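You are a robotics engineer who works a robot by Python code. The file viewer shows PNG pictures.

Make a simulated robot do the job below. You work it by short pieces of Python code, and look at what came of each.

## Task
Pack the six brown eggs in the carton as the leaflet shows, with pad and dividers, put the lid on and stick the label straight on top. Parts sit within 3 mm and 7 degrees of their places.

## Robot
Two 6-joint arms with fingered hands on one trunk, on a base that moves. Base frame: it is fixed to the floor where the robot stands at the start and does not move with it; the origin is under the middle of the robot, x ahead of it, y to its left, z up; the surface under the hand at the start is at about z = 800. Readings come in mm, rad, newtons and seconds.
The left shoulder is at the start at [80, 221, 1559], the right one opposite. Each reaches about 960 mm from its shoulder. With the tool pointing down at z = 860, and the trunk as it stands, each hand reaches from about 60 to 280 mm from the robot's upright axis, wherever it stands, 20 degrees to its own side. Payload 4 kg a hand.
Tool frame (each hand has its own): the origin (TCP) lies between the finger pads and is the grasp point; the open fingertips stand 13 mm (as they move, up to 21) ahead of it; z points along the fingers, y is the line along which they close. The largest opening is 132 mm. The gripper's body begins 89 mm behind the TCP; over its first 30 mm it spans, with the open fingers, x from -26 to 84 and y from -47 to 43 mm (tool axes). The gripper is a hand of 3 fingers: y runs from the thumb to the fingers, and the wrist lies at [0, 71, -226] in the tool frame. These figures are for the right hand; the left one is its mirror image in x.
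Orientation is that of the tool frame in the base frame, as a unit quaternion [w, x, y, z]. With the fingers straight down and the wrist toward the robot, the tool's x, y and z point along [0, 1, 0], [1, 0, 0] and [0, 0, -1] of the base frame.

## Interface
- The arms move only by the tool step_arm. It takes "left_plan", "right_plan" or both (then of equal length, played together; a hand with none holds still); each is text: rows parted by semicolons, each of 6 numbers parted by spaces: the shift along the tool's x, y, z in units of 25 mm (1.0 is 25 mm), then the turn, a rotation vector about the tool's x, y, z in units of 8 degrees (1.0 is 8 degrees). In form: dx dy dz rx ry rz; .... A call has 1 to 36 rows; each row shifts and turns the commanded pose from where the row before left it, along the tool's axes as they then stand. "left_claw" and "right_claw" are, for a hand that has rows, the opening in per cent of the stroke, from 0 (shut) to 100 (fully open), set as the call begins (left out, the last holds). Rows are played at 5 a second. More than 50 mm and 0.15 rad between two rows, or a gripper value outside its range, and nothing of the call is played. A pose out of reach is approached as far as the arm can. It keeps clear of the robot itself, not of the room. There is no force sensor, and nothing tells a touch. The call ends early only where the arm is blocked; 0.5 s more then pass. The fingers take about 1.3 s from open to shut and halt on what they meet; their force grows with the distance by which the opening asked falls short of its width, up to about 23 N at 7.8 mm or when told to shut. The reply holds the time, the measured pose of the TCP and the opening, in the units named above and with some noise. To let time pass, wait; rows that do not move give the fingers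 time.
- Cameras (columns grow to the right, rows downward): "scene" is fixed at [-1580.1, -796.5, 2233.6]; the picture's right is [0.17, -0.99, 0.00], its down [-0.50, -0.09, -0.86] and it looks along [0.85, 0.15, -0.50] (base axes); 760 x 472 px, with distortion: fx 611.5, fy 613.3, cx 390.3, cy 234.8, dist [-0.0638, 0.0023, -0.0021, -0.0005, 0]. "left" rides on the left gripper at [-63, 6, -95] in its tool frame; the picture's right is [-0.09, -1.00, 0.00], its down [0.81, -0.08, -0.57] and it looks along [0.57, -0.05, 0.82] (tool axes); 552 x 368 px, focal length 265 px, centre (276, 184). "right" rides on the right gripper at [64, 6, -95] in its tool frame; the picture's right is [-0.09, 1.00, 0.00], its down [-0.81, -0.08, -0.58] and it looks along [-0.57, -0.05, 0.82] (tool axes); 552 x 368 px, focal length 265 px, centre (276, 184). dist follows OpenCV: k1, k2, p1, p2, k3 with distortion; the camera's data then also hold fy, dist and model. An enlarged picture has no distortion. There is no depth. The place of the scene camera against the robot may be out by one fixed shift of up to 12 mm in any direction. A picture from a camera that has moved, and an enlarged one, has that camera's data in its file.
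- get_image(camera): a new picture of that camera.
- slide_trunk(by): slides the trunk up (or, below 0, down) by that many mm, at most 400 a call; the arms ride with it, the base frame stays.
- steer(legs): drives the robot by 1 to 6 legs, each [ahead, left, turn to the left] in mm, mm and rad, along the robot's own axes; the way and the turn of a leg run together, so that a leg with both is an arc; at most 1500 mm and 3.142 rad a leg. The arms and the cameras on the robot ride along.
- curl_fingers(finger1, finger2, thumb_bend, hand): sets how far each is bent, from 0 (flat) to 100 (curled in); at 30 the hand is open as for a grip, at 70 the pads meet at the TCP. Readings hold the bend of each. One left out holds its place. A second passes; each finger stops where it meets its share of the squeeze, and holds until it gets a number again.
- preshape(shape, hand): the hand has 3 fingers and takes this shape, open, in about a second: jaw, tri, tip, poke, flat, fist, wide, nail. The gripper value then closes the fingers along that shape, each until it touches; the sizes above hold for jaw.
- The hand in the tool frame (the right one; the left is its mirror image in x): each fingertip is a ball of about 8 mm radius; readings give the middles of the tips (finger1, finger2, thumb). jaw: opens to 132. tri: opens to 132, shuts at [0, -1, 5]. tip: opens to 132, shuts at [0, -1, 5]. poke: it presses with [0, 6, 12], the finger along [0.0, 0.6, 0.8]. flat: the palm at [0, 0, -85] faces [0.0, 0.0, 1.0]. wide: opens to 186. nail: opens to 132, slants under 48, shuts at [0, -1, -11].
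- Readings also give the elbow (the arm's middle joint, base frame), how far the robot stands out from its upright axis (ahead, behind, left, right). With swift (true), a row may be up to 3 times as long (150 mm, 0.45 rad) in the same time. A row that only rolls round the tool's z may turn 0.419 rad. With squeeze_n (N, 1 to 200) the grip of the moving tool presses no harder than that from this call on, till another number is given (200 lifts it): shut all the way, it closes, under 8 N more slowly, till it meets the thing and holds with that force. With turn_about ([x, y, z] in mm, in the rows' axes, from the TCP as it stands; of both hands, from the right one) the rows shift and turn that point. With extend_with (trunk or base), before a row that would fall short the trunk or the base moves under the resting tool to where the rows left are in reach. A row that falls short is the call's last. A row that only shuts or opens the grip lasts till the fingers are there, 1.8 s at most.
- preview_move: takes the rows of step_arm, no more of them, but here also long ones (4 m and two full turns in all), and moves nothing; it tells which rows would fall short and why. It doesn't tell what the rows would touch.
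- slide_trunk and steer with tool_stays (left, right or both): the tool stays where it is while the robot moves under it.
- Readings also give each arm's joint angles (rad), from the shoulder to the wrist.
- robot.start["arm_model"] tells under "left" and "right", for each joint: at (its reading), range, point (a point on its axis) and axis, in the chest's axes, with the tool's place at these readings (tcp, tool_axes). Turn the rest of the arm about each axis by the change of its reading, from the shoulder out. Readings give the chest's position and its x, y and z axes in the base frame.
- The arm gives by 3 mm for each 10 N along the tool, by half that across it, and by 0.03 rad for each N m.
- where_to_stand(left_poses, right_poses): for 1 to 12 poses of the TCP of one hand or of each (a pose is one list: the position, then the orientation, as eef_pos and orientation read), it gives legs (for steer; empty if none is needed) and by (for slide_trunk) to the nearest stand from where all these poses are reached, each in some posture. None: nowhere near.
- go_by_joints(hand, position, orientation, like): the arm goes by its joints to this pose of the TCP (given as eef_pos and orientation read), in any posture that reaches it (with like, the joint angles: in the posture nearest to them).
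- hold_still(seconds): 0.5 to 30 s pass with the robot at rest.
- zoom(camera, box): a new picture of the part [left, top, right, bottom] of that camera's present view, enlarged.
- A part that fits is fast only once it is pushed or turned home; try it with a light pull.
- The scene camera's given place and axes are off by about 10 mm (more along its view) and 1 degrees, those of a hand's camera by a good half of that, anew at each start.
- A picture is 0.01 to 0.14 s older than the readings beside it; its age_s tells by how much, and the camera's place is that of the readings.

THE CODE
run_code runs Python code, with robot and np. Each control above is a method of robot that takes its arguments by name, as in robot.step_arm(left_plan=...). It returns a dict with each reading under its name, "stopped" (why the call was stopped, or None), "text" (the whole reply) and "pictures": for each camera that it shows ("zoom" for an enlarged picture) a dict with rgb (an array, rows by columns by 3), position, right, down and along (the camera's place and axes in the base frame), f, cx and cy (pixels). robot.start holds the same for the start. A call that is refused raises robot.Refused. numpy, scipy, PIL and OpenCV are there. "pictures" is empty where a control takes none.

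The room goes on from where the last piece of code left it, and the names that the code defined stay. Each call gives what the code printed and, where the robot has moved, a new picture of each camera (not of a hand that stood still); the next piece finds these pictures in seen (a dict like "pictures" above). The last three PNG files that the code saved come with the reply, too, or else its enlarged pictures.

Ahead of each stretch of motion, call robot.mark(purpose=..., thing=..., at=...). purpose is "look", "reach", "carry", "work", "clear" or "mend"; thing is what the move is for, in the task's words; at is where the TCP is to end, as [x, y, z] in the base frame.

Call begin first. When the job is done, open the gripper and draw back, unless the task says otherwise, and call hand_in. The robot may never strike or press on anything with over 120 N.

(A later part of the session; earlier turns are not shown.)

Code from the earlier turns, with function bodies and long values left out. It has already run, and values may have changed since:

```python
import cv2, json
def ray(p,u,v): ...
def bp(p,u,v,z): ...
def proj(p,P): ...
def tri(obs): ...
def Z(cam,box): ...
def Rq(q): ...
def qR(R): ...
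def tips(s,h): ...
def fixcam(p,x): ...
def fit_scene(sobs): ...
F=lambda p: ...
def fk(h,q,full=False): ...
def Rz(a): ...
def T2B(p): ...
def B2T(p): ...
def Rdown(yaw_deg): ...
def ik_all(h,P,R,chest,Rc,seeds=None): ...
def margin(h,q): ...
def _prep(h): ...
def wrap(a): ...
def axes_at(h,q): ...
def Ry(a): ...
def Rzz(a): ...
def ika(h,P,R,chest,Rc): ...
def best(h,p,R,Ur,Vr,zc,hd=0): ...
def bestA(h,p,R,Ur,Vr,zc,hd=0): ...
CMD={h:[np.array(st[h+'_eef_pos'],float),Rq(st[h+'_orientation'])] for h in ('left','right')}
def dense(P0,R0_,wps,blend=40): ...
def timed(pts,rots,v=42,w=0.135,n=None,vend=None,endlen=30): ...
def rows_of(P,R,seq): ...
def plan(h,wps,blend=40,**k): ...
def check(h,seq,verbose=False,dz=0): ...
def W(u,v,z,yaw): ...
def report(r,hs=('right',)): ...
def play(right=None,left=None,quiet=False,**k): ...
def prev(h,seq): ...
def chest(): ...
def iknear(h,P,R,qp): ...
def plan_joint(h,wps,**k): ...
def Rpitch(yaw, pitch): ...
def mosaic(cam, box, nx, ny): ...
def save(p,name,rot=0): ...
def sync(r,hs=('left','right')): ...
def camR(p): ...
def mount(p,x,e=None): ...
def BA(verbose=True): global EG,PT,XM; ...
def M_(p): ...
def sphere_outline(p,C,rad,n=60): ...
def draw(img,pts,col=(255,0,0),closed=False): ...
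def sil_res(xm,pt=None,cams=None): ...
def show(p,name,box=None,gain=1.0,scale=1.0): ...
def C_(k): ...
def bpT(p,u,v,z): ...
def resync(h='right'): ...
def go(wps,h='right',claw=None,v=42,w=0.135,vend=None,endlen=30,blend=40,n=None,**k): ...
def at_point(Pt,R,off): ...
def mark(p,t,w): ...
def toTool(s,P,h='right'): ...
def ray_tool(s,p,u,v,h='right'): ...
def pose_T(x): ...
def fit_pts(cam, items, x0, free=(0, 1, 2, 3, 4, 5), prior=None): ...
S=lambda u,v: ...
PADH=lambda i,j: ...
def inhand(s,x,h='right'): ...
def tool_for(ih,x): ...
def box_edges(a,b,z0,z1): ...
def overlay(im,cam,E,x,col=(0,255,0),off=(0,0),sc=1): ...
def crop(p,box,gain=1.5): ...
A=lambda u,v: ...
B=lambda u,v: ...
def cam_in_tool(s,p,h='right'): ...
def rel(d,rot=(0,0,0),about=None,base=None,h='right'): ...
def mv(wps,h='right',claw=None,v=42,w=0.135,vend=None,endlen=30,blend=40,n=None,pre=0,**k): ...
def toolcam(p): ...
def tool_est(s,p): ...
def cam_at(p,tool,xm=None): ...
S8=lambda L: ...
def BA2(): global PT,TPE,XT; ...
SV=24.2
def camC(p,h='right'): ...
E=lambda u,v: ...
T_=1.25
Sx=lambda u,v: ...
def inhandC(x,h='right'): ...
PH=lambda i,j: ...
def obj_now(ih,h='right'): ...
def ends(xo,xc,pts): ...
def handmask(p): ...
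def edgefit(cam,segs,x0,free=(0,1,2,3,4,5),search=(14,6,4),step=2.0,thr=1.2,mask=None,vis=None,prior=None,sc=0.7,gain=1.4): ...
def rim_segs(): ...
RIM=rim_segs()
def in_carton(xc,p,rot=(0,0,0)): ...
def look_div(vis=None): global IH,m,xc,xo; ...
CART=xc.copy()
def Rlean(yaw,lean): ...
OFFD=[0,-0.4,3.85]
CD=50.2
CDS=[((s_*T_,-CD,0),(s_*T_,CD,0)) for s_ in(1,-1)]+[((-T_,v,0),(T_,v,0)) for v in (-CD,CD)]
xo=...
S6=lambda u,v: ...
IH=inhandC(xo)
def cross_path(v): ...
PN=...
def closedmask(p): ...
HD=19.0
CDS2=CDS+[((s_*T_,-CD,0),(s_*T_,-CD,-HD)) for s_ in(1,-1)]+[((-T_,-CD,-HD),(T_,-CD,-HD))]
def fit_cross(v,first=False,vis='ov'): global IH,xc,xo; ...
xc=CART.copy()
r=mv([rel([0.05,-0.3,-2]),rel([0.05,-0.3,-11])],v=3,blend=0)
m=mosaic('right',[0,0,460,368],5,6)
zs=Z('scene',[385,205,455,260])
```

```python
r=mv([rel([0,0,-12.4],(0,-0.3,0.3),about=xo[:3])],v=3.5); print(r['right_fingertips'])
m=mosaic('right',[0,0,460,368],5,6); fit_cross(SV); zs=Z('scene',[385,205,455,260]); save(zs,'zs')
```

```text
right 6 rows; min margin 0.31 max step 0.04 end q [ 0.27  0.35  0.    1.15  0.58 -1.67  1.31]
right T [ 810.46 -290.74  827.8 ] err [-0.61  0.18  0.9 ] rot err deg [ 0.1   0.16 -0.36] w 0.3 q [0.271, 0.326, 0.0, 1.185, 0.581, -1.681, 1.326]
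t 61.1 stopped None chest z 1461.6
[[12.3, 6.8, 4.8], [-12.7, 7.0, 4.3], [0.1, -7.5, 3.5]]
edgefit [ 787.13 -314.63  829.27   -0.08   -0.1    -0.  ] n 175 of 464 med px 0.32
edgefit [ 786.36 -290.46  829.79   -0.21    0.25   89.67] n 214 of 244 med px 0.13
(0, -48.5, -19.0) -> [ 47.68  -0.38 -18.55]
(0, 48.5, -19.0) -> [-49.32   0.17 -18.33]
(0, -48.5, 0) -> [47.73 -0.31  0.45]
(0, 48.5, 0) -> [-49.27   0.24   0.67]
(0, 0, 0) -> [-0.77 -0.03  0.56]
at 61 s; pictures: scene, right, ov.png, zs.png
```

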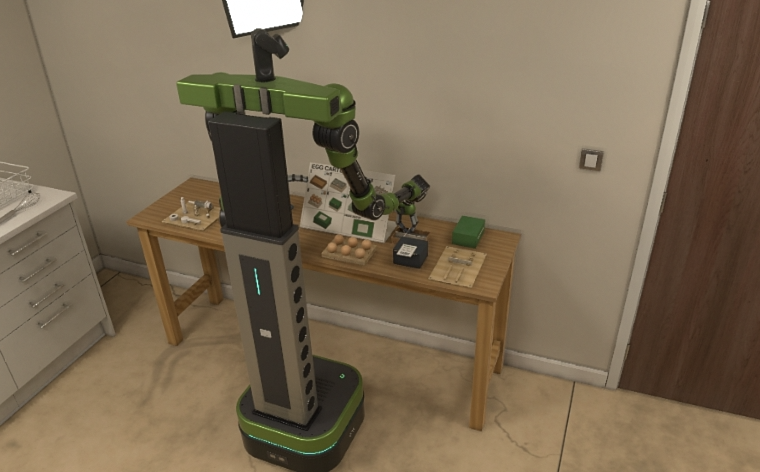

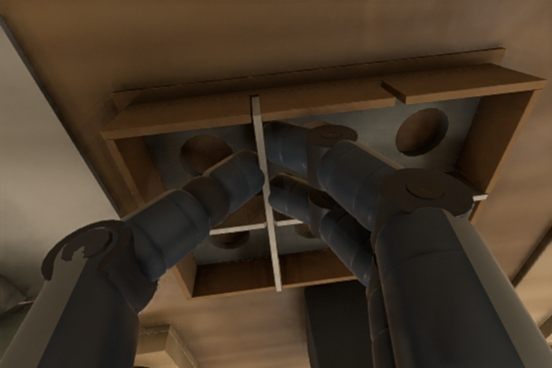

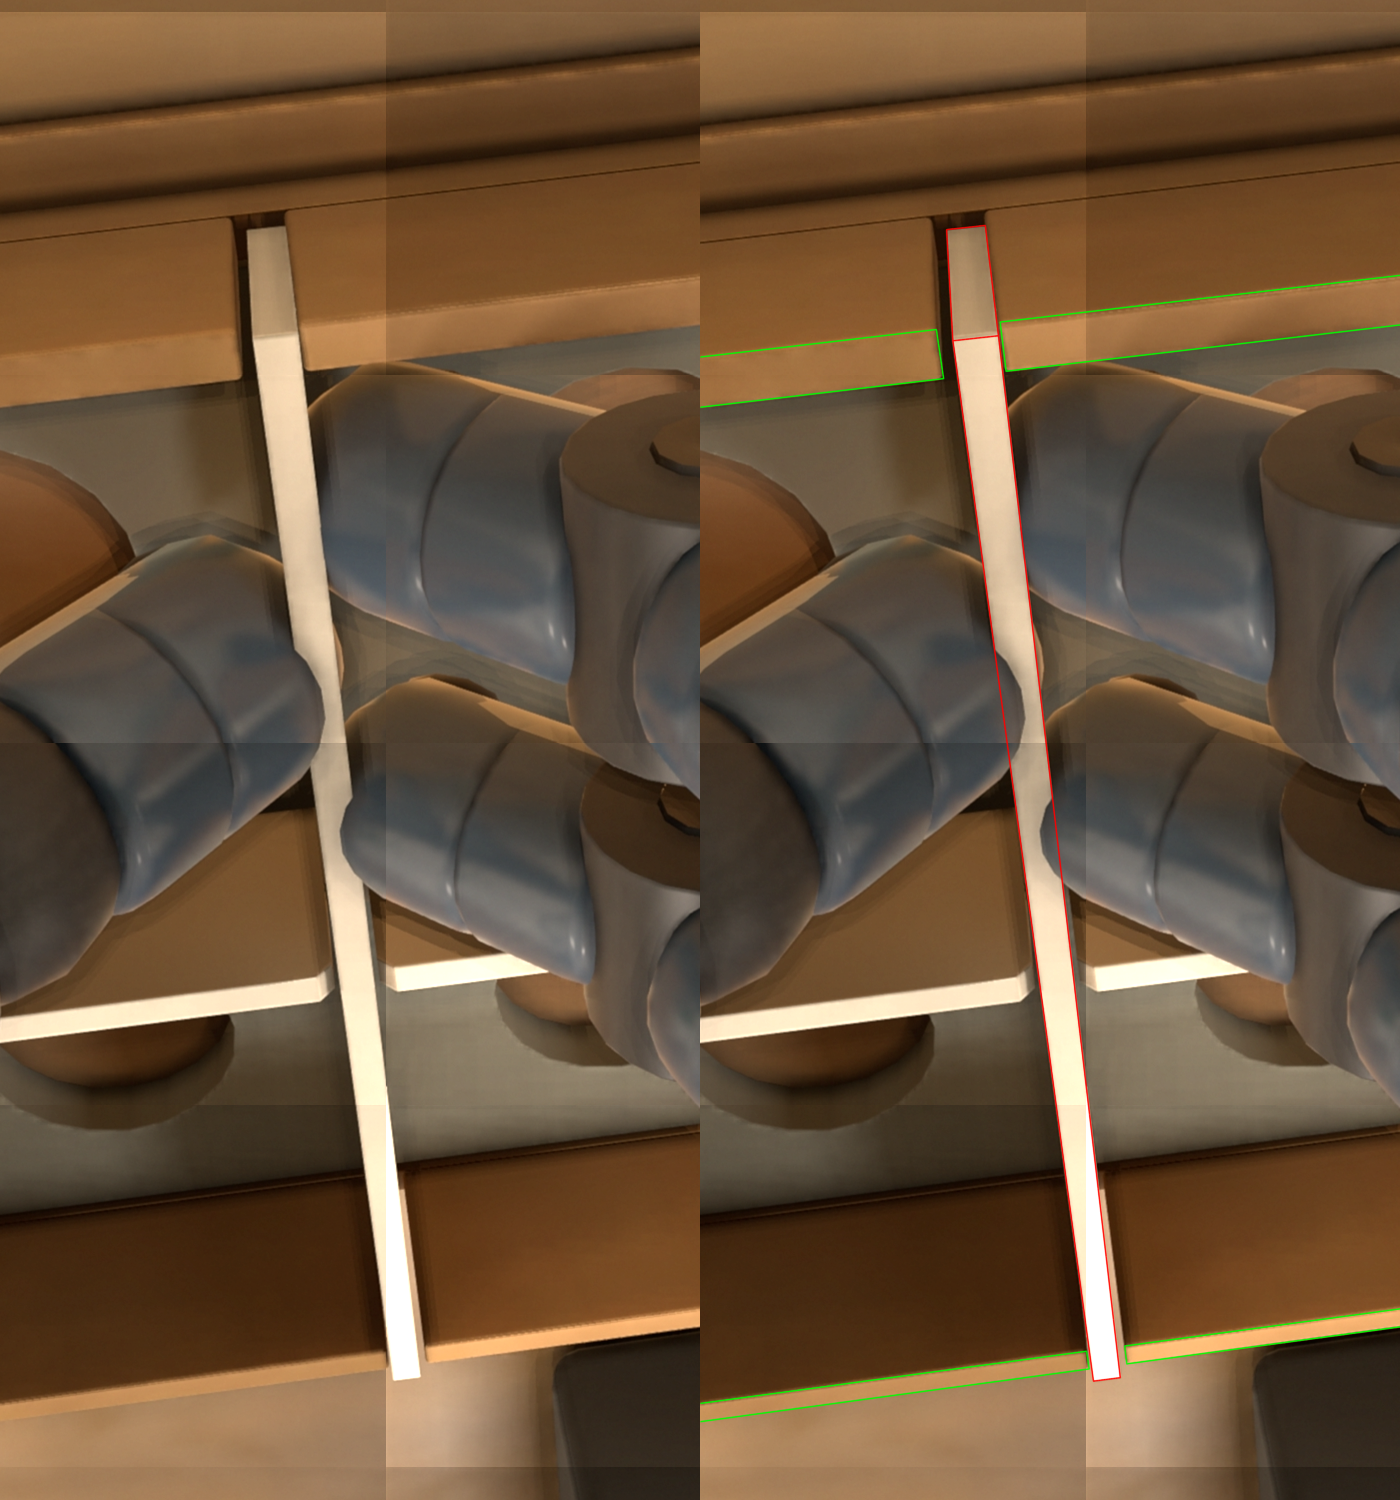

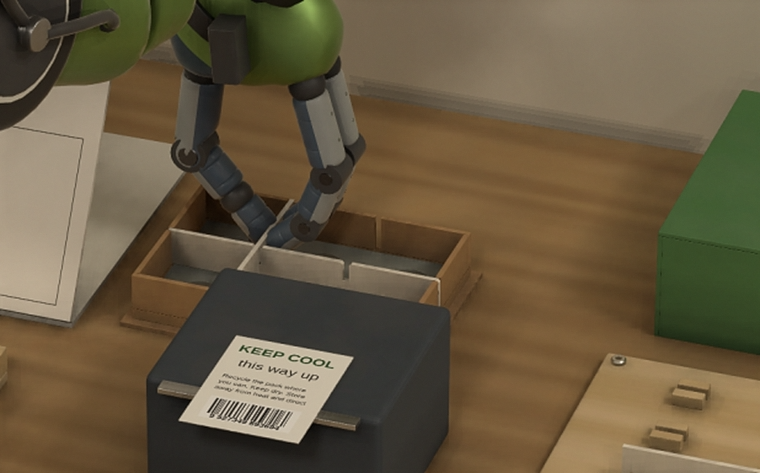

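```python
CART=xc.copy();CART[3:5]=0;CART[2]=830.2; print(CART)
mark('clear','cross divider',rel([0,0,40]))
r=play(right=[tuple(CMD['right'])],right_claw=9)
Rg=Rlean(-179.2,6.0); wg=at_point([674.15,-597.0,823.4],Rg,OFFD)
mark('reach','cross divider',wg)
r=mv([rel([0,0,45]),at_point([750,-470,885],Rlean(-145,6),OFFD),at_point([674.15,-597,872],Rg,OFFD),wg],blend=18,vend=10,endlen=15)
m=mosaic('right',[184,0,460,368],3,6); c=camC(m)
xo=edgefit(c,CDS,[673.83,-572.76,828,0,0,0.78],free=(0,1,2,5),search=(25,8,4),prior=[3,3,1,.2,1,2],step=1,vis='ov',sc=.5)
```

```text
[ 787.13 -314.63  830.2     0.      0.     -0.  ]
right T [ 810.67 -290.29  827.9 ] err [-0.39  0.63  1.  ] rot err deg [ 0.1   0.16 -0.36] w 11.5 q [0.271, 0.326, 0.0, 1.185, 0.581, -1.679, 1.326]
t 62.3 stopped None chest z 1461.6
right 18 rows; min margin 0.23 max step 0.11 end q [ 0.92  0.31  0.    1.2   0.51 -1.18  2.09]
right T [ 673.89 -596.47  827.2 ] err [-0.26  0.53 -0.07] rot err deg [ 0.2  -0.2   0.02] w 11.5 q [0.932, 0.295, 0.0, 1.229, 0.511, -1.194, 2.091]
t 66.9 stopped None chest z 1461.1
edgefit [ 675.04 -571.61  827.65    0.      0.      0.72] n 177 of 204 med px 0.16
at 67 s; pictures: scene, right, ov.png
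```

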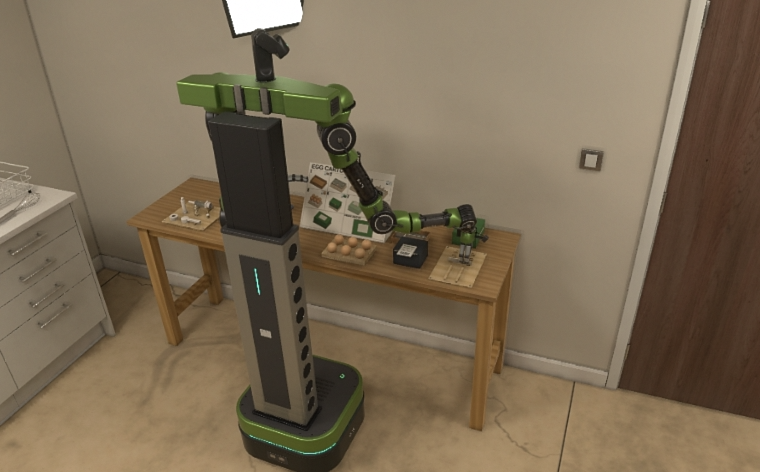

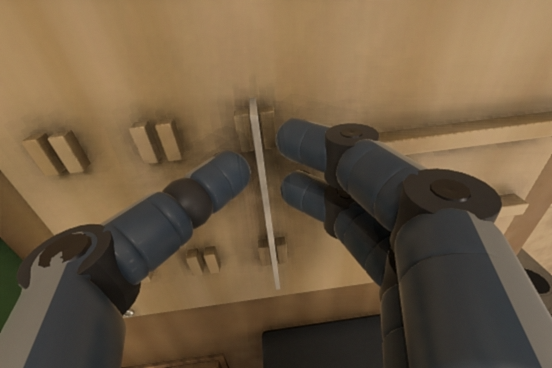

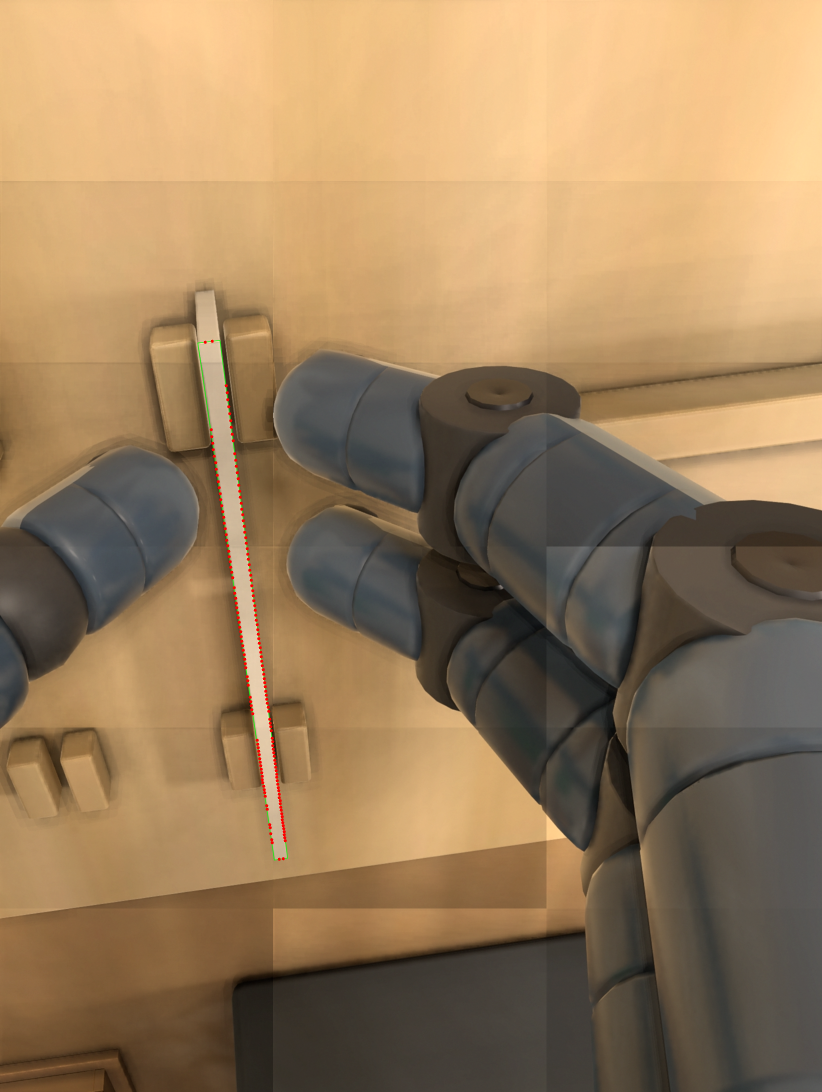

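```python
r=play(right=[rel([1.15,1.1,-0.3])],right_claw=0,squeeze_n=14); print(r['right_fingertips'])
IH=inhandC(xo)
def carry_up(wps,first=8,**k):
    s=plan('right',wps,**k); P0,R0_=CMD['right']
    s0=[(P0+[0,0,z],R0_) for z in (3,first+1)]
    return s0+[x for x in s if x[0][2]>P0[2]+first+6 or np.linalg.norm(x[0][:2]-P0[:2])>5]
mark('carry','cross divider',tool_for(IH,in_carton(CART,[0,-SV,0],(0,0,90))))
tgt=in_carton(CART,[-0.5,-SV,24],(0,0,90)); a=obj_now(IH);a[2]+=34
s=carry_up([tool_for(IH,a),tool_for(IH,[750,-490,872,0,0,30]),tool_for(IH,[tgt[0]+3,tgt[1]-25,872,0,0,85]),tool_for(IH,tgt+[0,0,10,0,0,0]),tool_for(IH,tgt)],blend=14,vend=8,endlen=6); check('right',s)
r=play(right=s); print(r['right_fingertips'])
m=mosaic('right',[0,0,460,368],5,6); xc=CART.copy(); fit_cross(-SV,True)
```

```text
right T [ 674.52 -595.53  826.8 ] err [-0.79  0.37 -0.17] rot err deg [ 0.03 -0.22 -0.13] w 0.0 q [0.927, 0.295, 0.0, 1.23, 0.51, -1.192, 2.094]
t 67.6 stopped None chest z 1461.1
[[12.1, 6.9, 5.8], [-11.5, 7.1, 5.8], [-0.5, -10.2, 3.8]]
right 18 rows; min margin 0.23 max step 0.08 end q [ 0.36  0.37  0.    1.19  0.56 -1.76  1.27]
right T [ 810.47 -337.87  853.6 ] err [-0.45  1.    0.08] rot err deg [ 0.02 -0.14 -0.16] w 0.6 q [0.356, 0.349, 0.0, 1.23, 0.565, -1.768, 1.281]
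t 71.6 stopped None chest z 1461.0
[[11.4, 5.5, 5.4], [-12.0, 7.1, 5.0], [0.4, -8.4, 2.7]]
edgefit [ 786.19 -313.6   830.03   -0.15    0.16   -0.01] n 228 of 464 med px 0.25
edgefit [ 787.39 -337.95  855.44    0.1     0.35   90.08] n 195 of 244 med px 0.18
(0, -48.5, -19.0) -> [49.58 -0.15  6.24]
(0, 48.5, -19.0) -> [-47.42  -0.29   6.45]
(0, -48.5, 0) -> [49.63 -0.15 25.24]
(0, 48.5, 0) -> [-47.37  -0.29  25.45]
(0, 0, 0) -> [ 1.13 -0.22 25.35]
at 72 s; pictures: scene, right, ov.png
```

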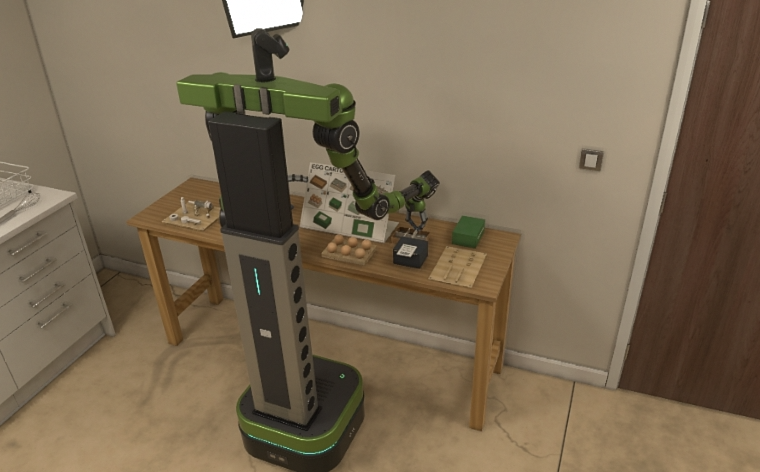

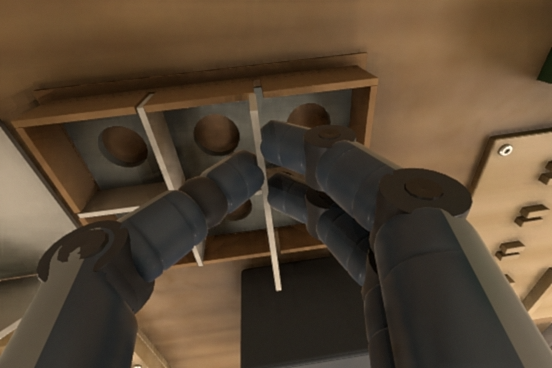

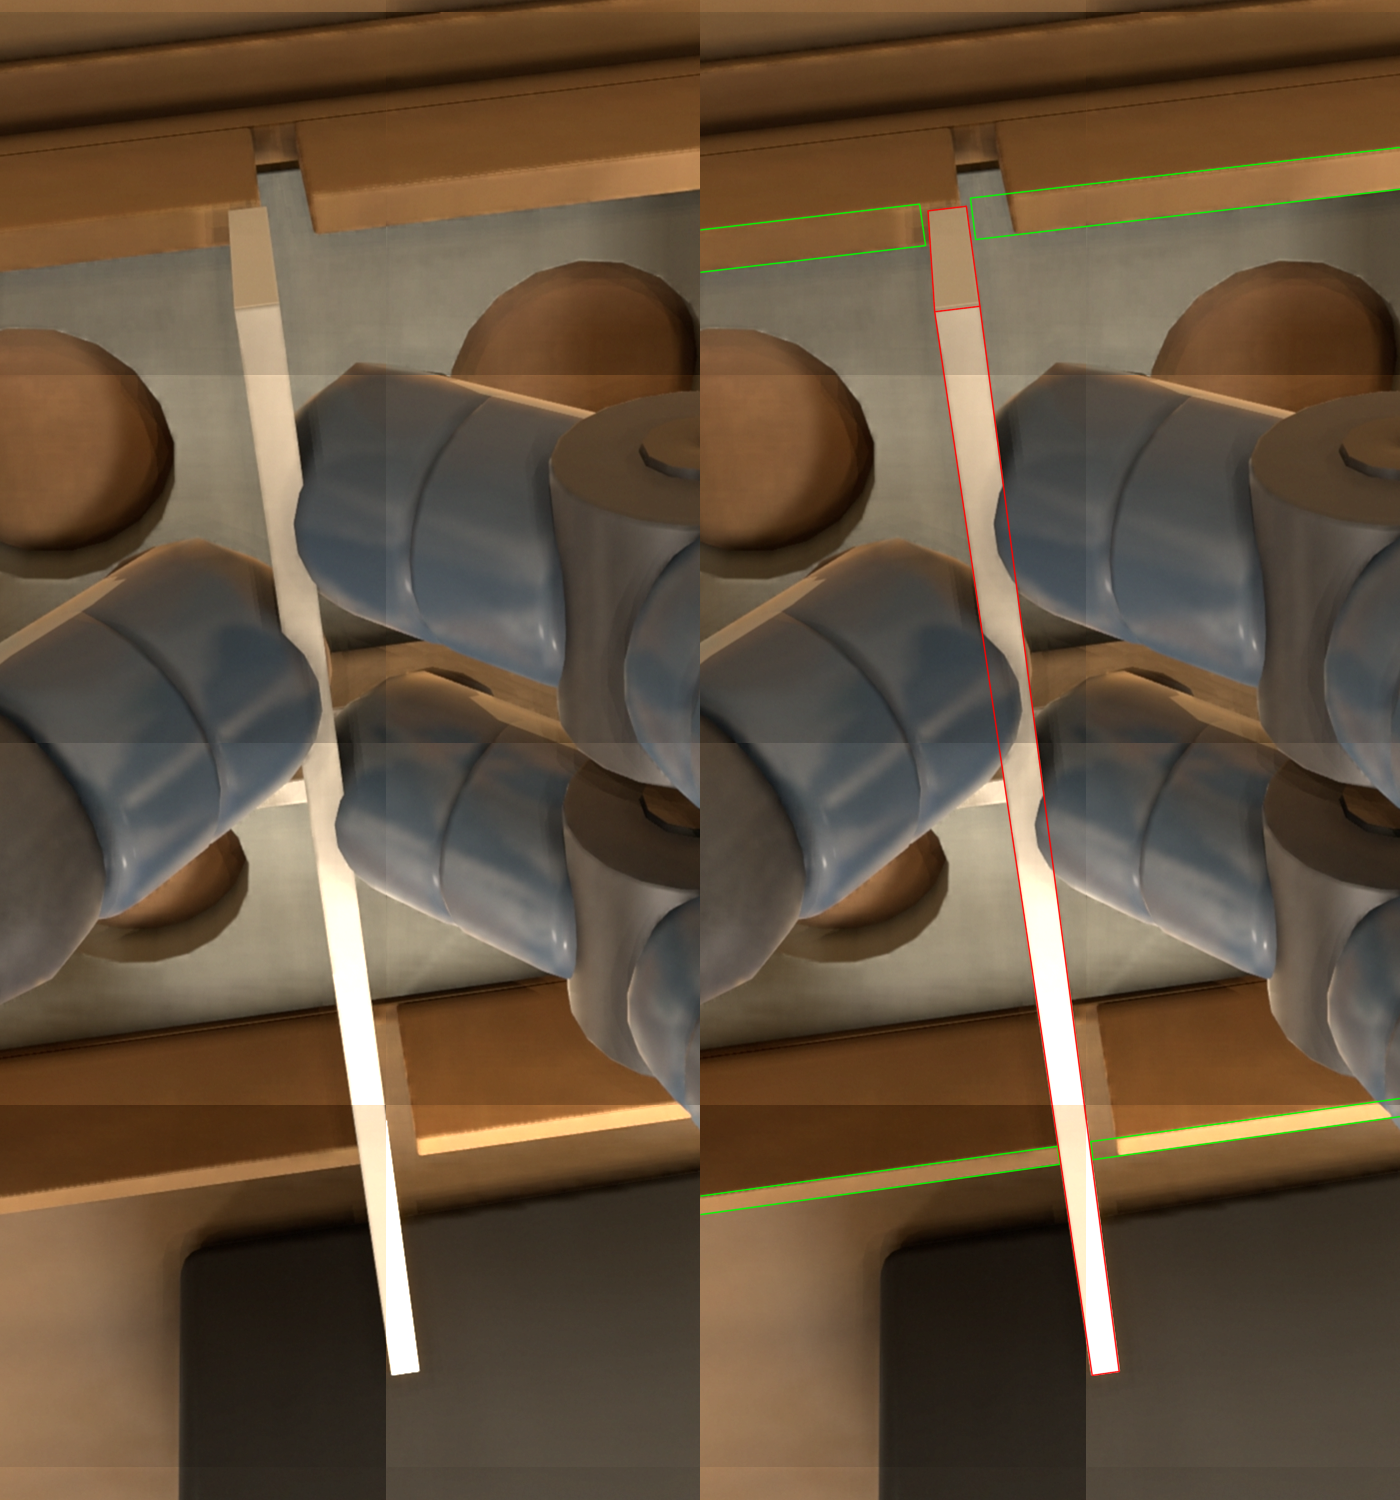

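```python
xc[1]-=2.7; fit_cross(-SV)
c=camC(m); im=crop(m,(0,0,m['rgb'].shape[1],1900),1.5); overlay(im,c,RIM,xc); show(im,'ov2',scale=.6)
```

```text
edgefit [ 786.22 -316.33  830.09   -0.21    0.11    0.02] n 218 of 464 med px 0.17
edgefit [ 787.39 -337.95  855.44    0.1     0.35   90.08] n 194 of 244 med px 0.16
(0, -48.5, -19.0) -> [49.55  2.55  6.12]
(0, 48.5, -19.0) -> [-47.45   2.45   6.42]
(0, -48.5, 0) -> [49.61  2.53 25.12]
(0, 48.5, 0) -> [-47.39   2.43  25.42]
(0, 0, 0) -> [ 1.11  2.48 25.27]
at 72 s; pictures: ov.png, ov2.png
```

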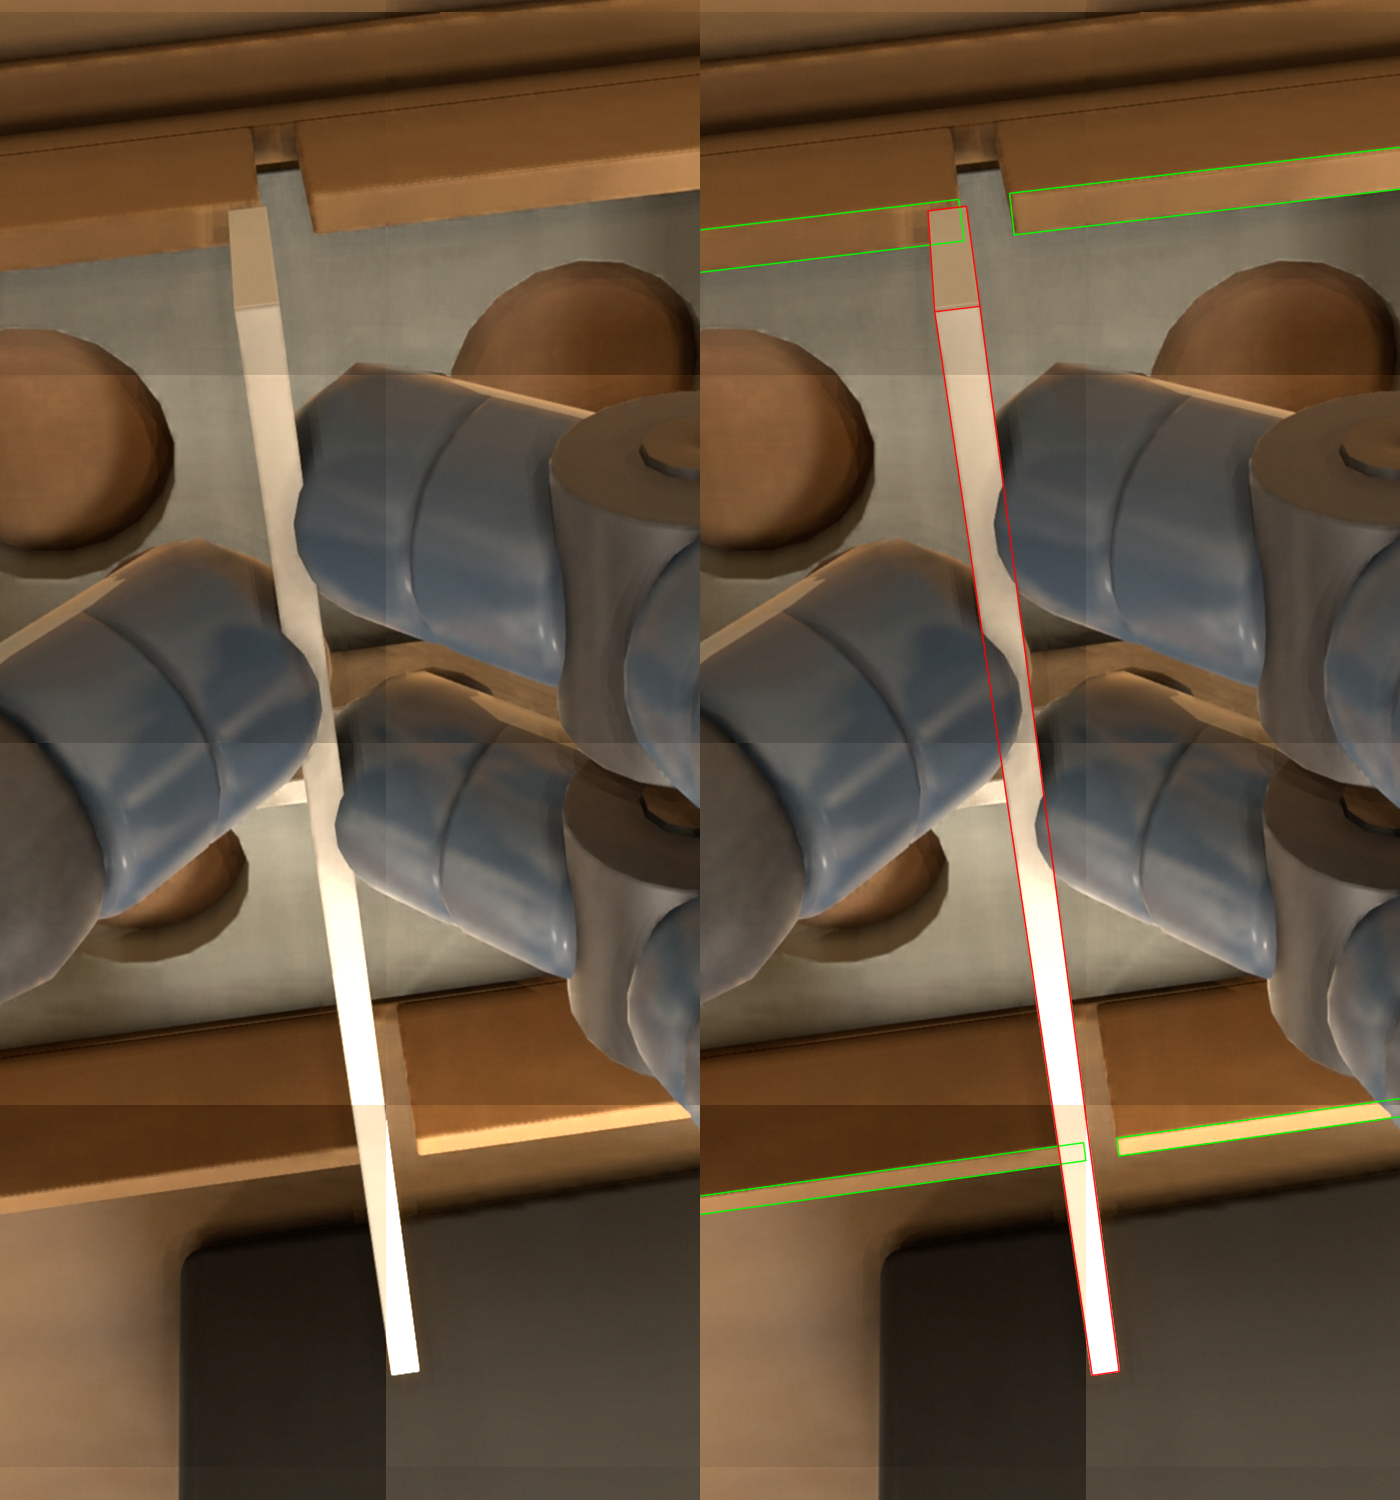

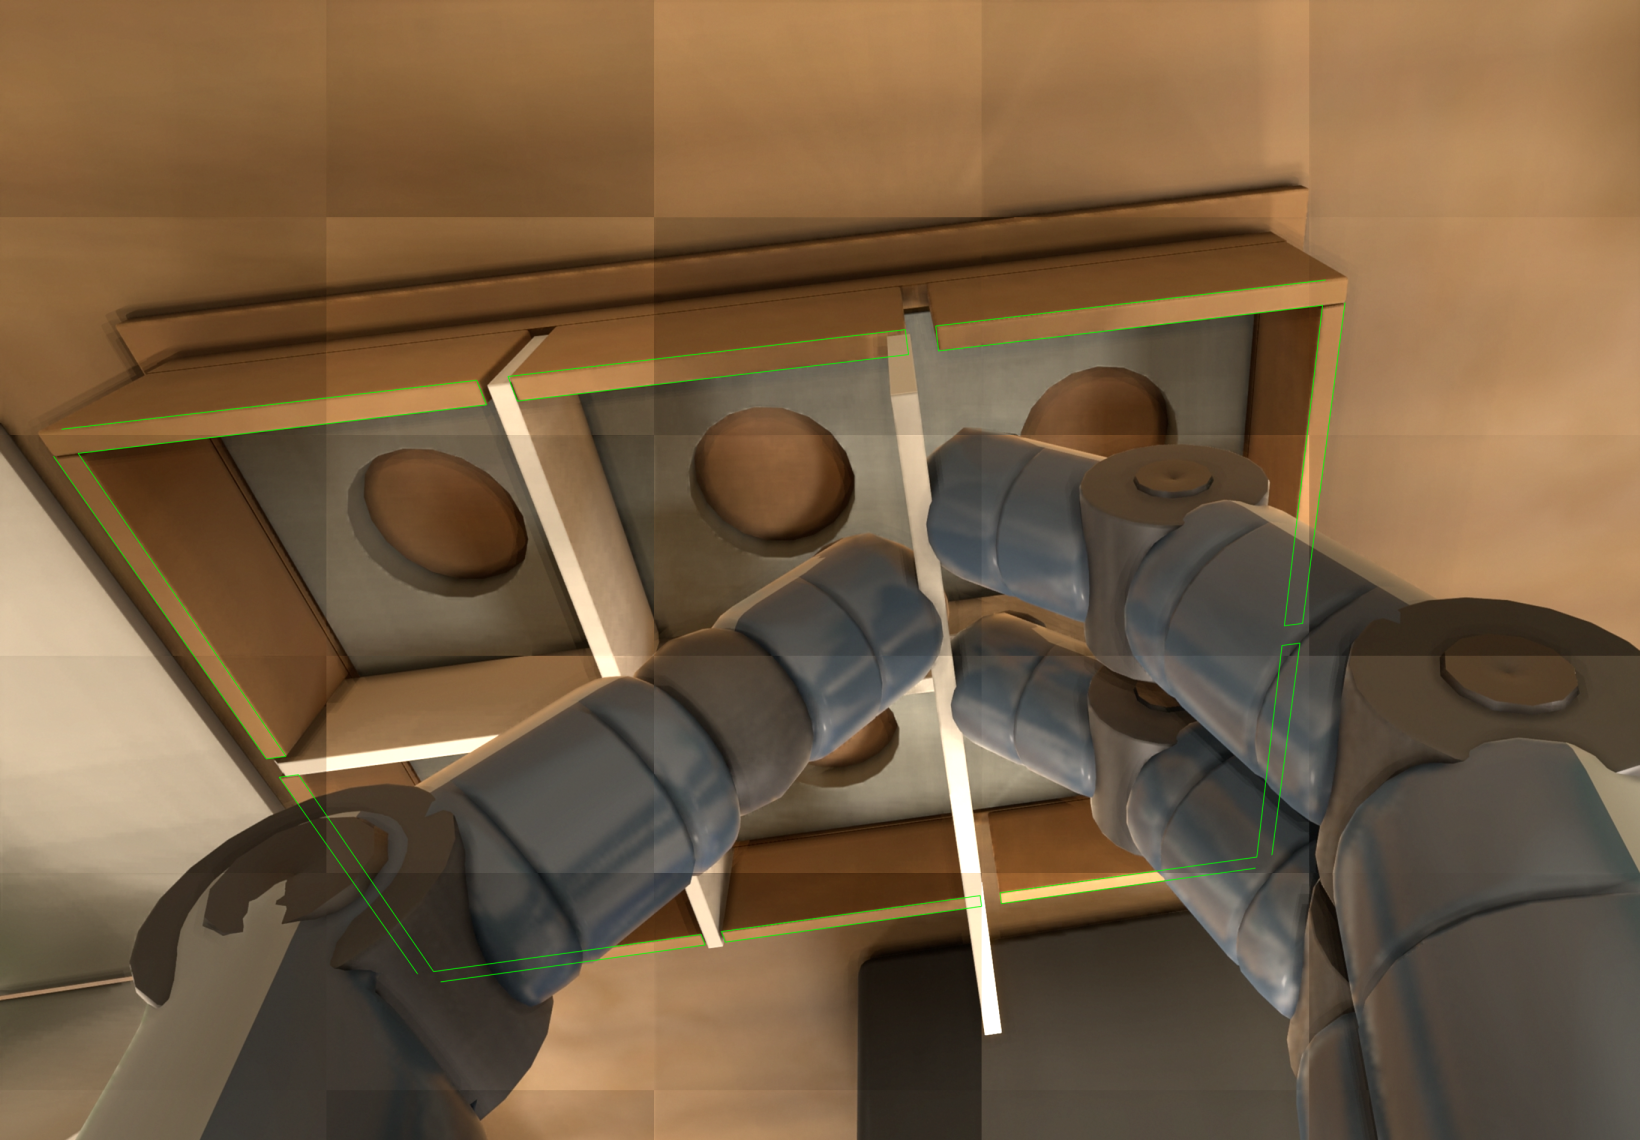

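```python
r=mv([tool_for(IH,in_carton(xc,[-0.2,-SV,21.5],(0,0,90)))],v=4,n=2)
m=mosaic('right',[0,0,460,368],5,6); fit_cross(-SV)
```

```text
right 3 rows; min margin 0.25 max step 0.03 end q [ 0.36  0.36  0.    1.19  0.56 -1.75  1.26]
right T [ 808.89 -339.62  850.7 ] err [-0.73  1.77  0.86] rot err deg [-0.05  0.13 -0.35] w 0.7 q [0.361, 0.347, 0.0, 1.222, 0.565, -1.761, 1.271]
t 72.6 stopped None chest z 1461.0
edgefit [ 786.49 -316.67  830.26   -0.27   -0.03    0.03] n 232 of 464 med px 0.20
edgefit [ 787.34 -340.8   855.91    0.19    0.41   90.8 ] n 189 of 244 med px 0.33
(0, -48.5, -19.0) -> [49.21  0.63  6.18]
(0, 48.5, -19.0) -> [-47.78  -0.67   6.88]
(0, -48.5, 0) -> [49.34  0.59 25.18]
(0, 48.5, 0) -> [-47.65  -0.71  25.88]
(0, 0, 0) -> [ 0.85 -0.06 25.53]
at 73 s; pictures: scene, right, ov.png
```

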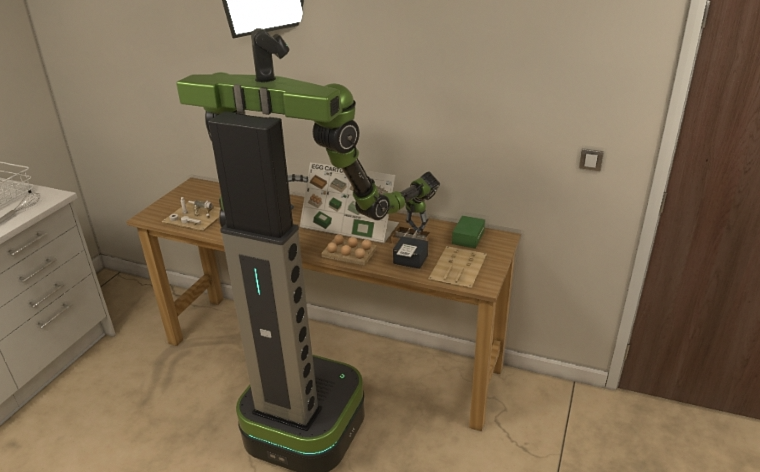

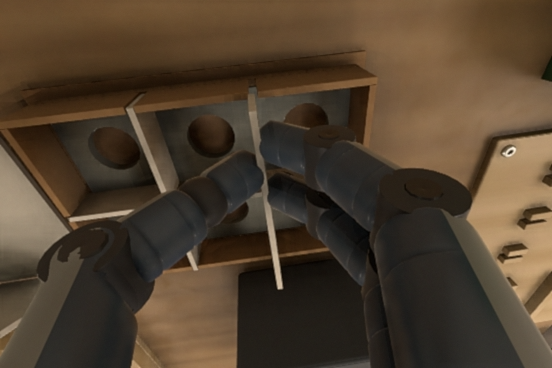

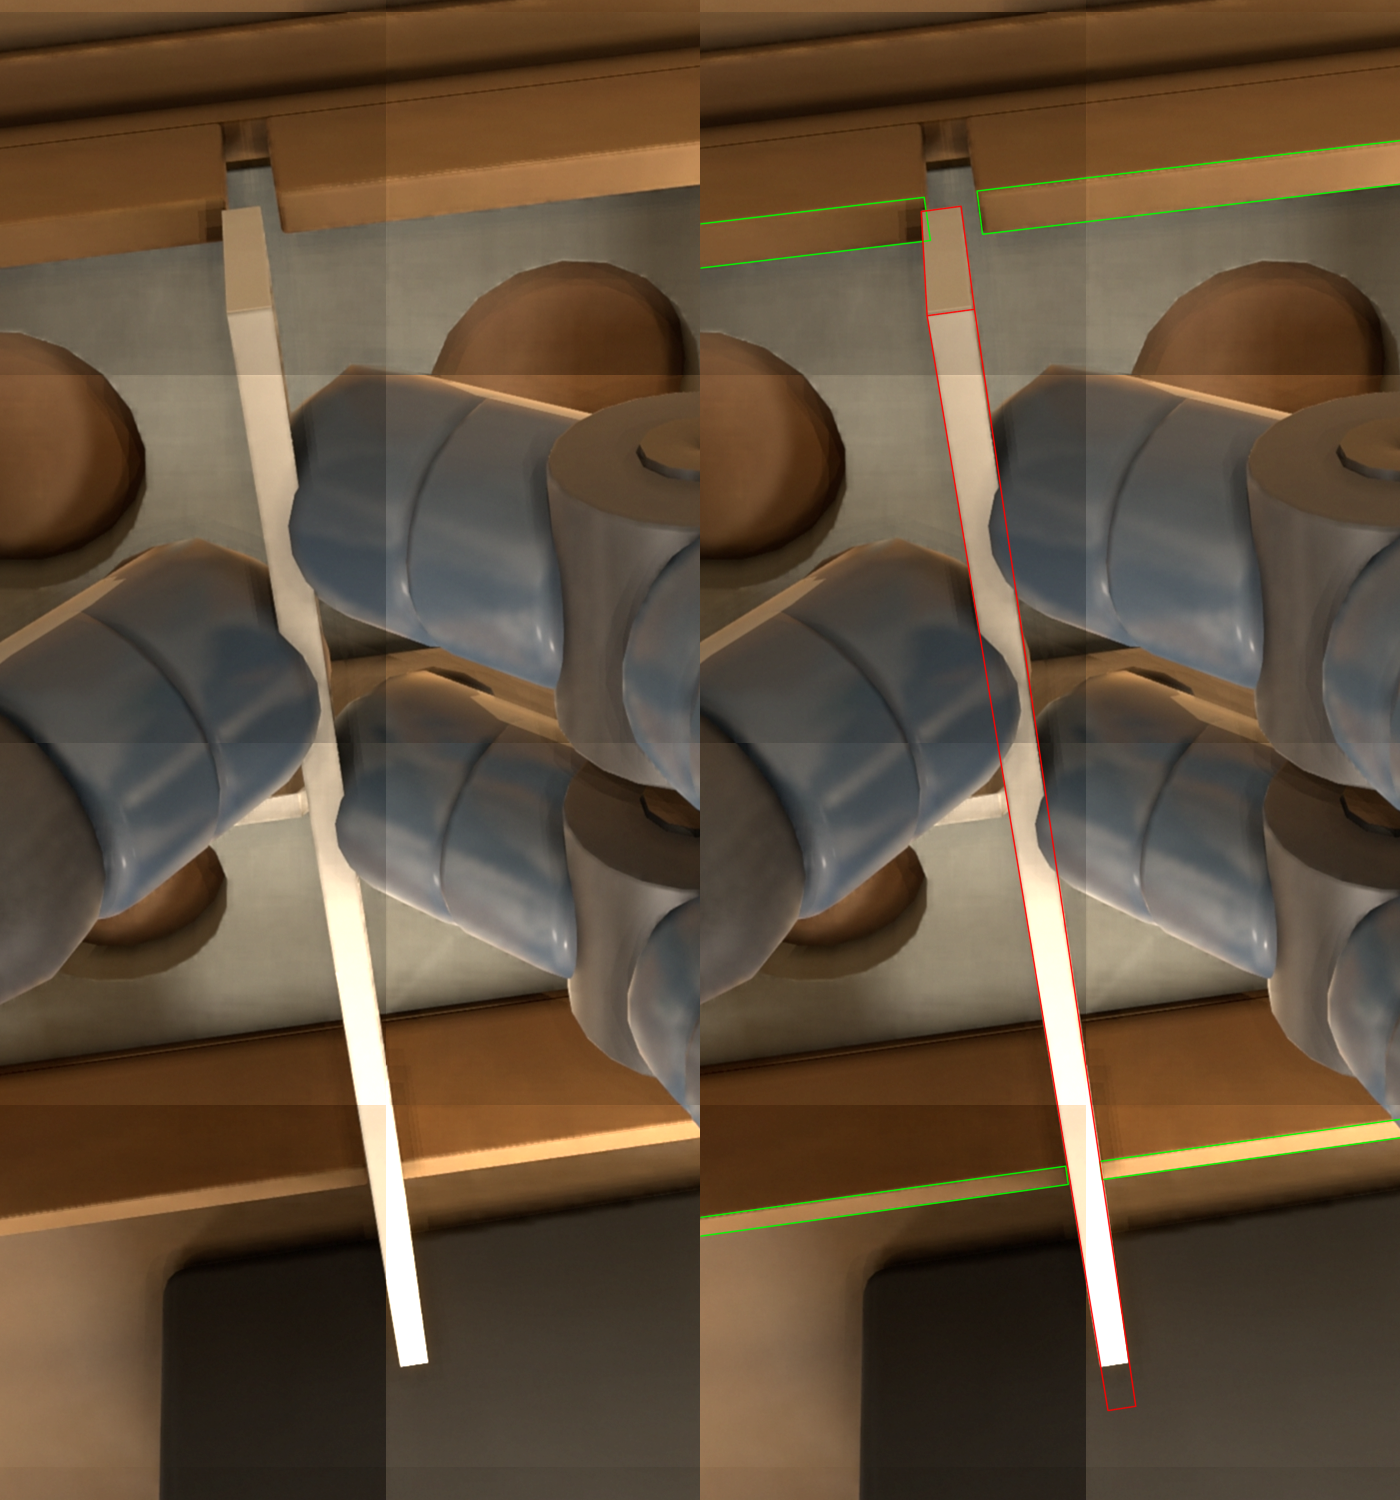

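```python
CDS2=CDS2+[((-T_,v,0),(T_,v,0)) for v in (-CD,CD)]*12+[((-T_,-CD,-HD),(T_,-CD,-HD))]*12
xo=np.array([786.3,-340.7,851.8,0.1,0.35,90.8]);IH=inhandC(xo); fit_cross(-SV)
```

```text
edgefit [ 786.5  -316.67  830.27   -0.27   -0.03    0.03] n 224 of 464 med px 0.20
edgefit [ 786.03 -340.69  851.49   -0.78   -0.08   90.8 ] n 220 of 316 med px 0.19
(0, -48.5, -19.0) -> [48.2   0.68  2.54]
(0, 48.5, -19.0) -> [-48.79  -0.63   1.67]
(0, -48.5, 0) -> [48.03  0.74 21.54]
(0, 48.5, 0) -> [-48.96  -0.57  20.67]
(0, 0, 0) -> [-0.47  0.08 21.11]
at 73 s; pictures: ov.png
```

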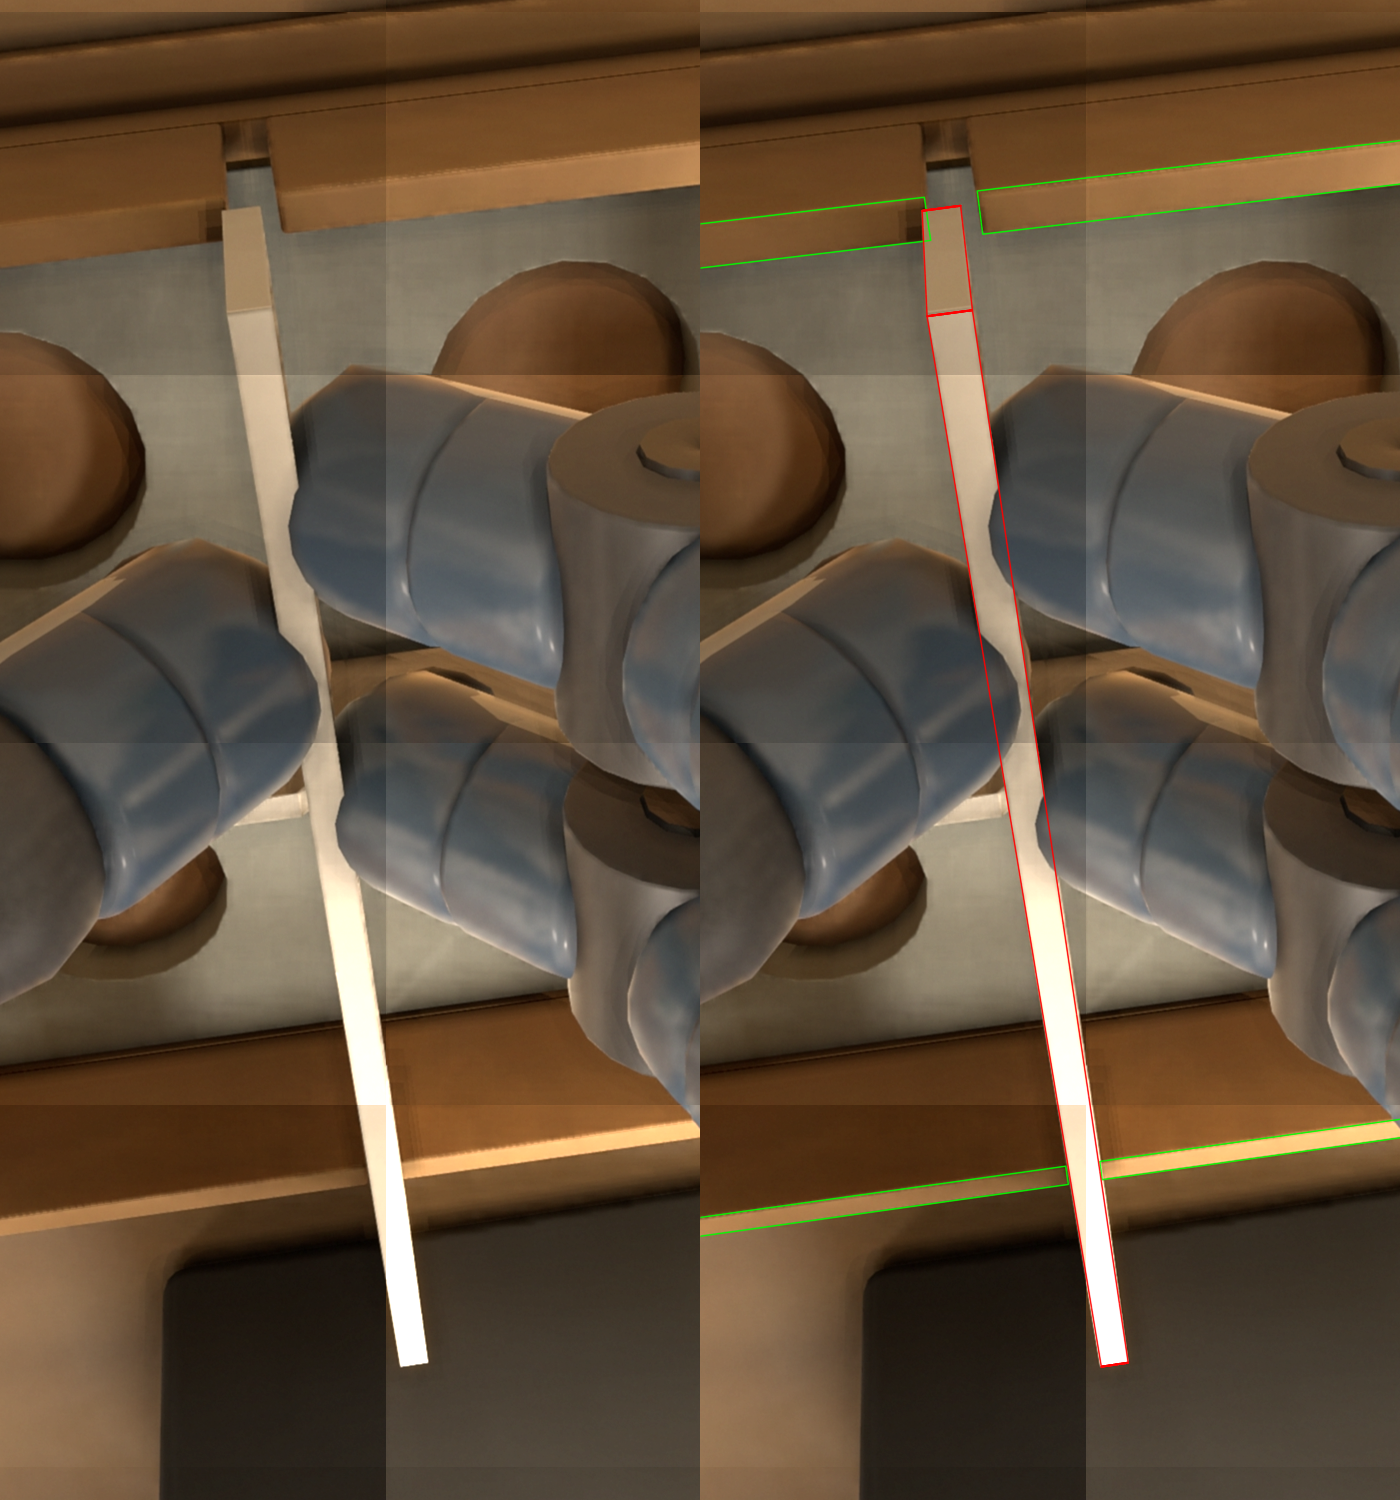

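```python
w1=tool_for(IH,in_carton(xc,[-0.2,-SV,20.8],(0,0,89.9)))
s=[w1,rel([0,0,-1],base=w1),rel([0,0,-3],base=w1),rel([0,0,-5],base=w1),rel([0,0,-6.5],base=w1)]
r=play(right=s); print(r['right_fingertips'])
m=mosaic('right',[0,0,460,368],5,6); fit_cross(-SV); zs=Z('scene',[385,205,455,260]); save(zs,'zs')
```

```text
right T [ 807.65 -339.56  841.9 ] err [-2.2   2.27 -0.92] rot err deg [-0.12 -0.29 -0.05] w 0.7 q [0.365, 0.351, 0.0, 1.194, 0.564, -1.74, 1.267]
t 74.1 stopped None chest z 1461.0
[[11.4, 5.5, 5.4], [-12.0, 7.1, 5.0], [0.4, -8.4, 2.7]]
edgefit [ 786.81 -316.19  830.74   -0.12    0.33   -0.34] n 233 of 464 med px 0.17
edgefit [ 787.56 -340.77  846.8    -1.38   -0.86   89.73] n 252 of 316 med px 0.24
(0, -48.5, -19.0) -> [49.85 -0.41 -1.49]
(0, 48.5, -19.0) -> [-47.1   -0.53  -4.46]
(0, -48.5, 0) -> [49.27 -0.34 17.5 ]
(0, 48.5, 0) -> [-47.68  -0.46  14.53]
(0, 0, 0) -> [ 0.8  -0.4  16.01]
at 74 s; pictures: scene, right, ov.png, zs.png
```

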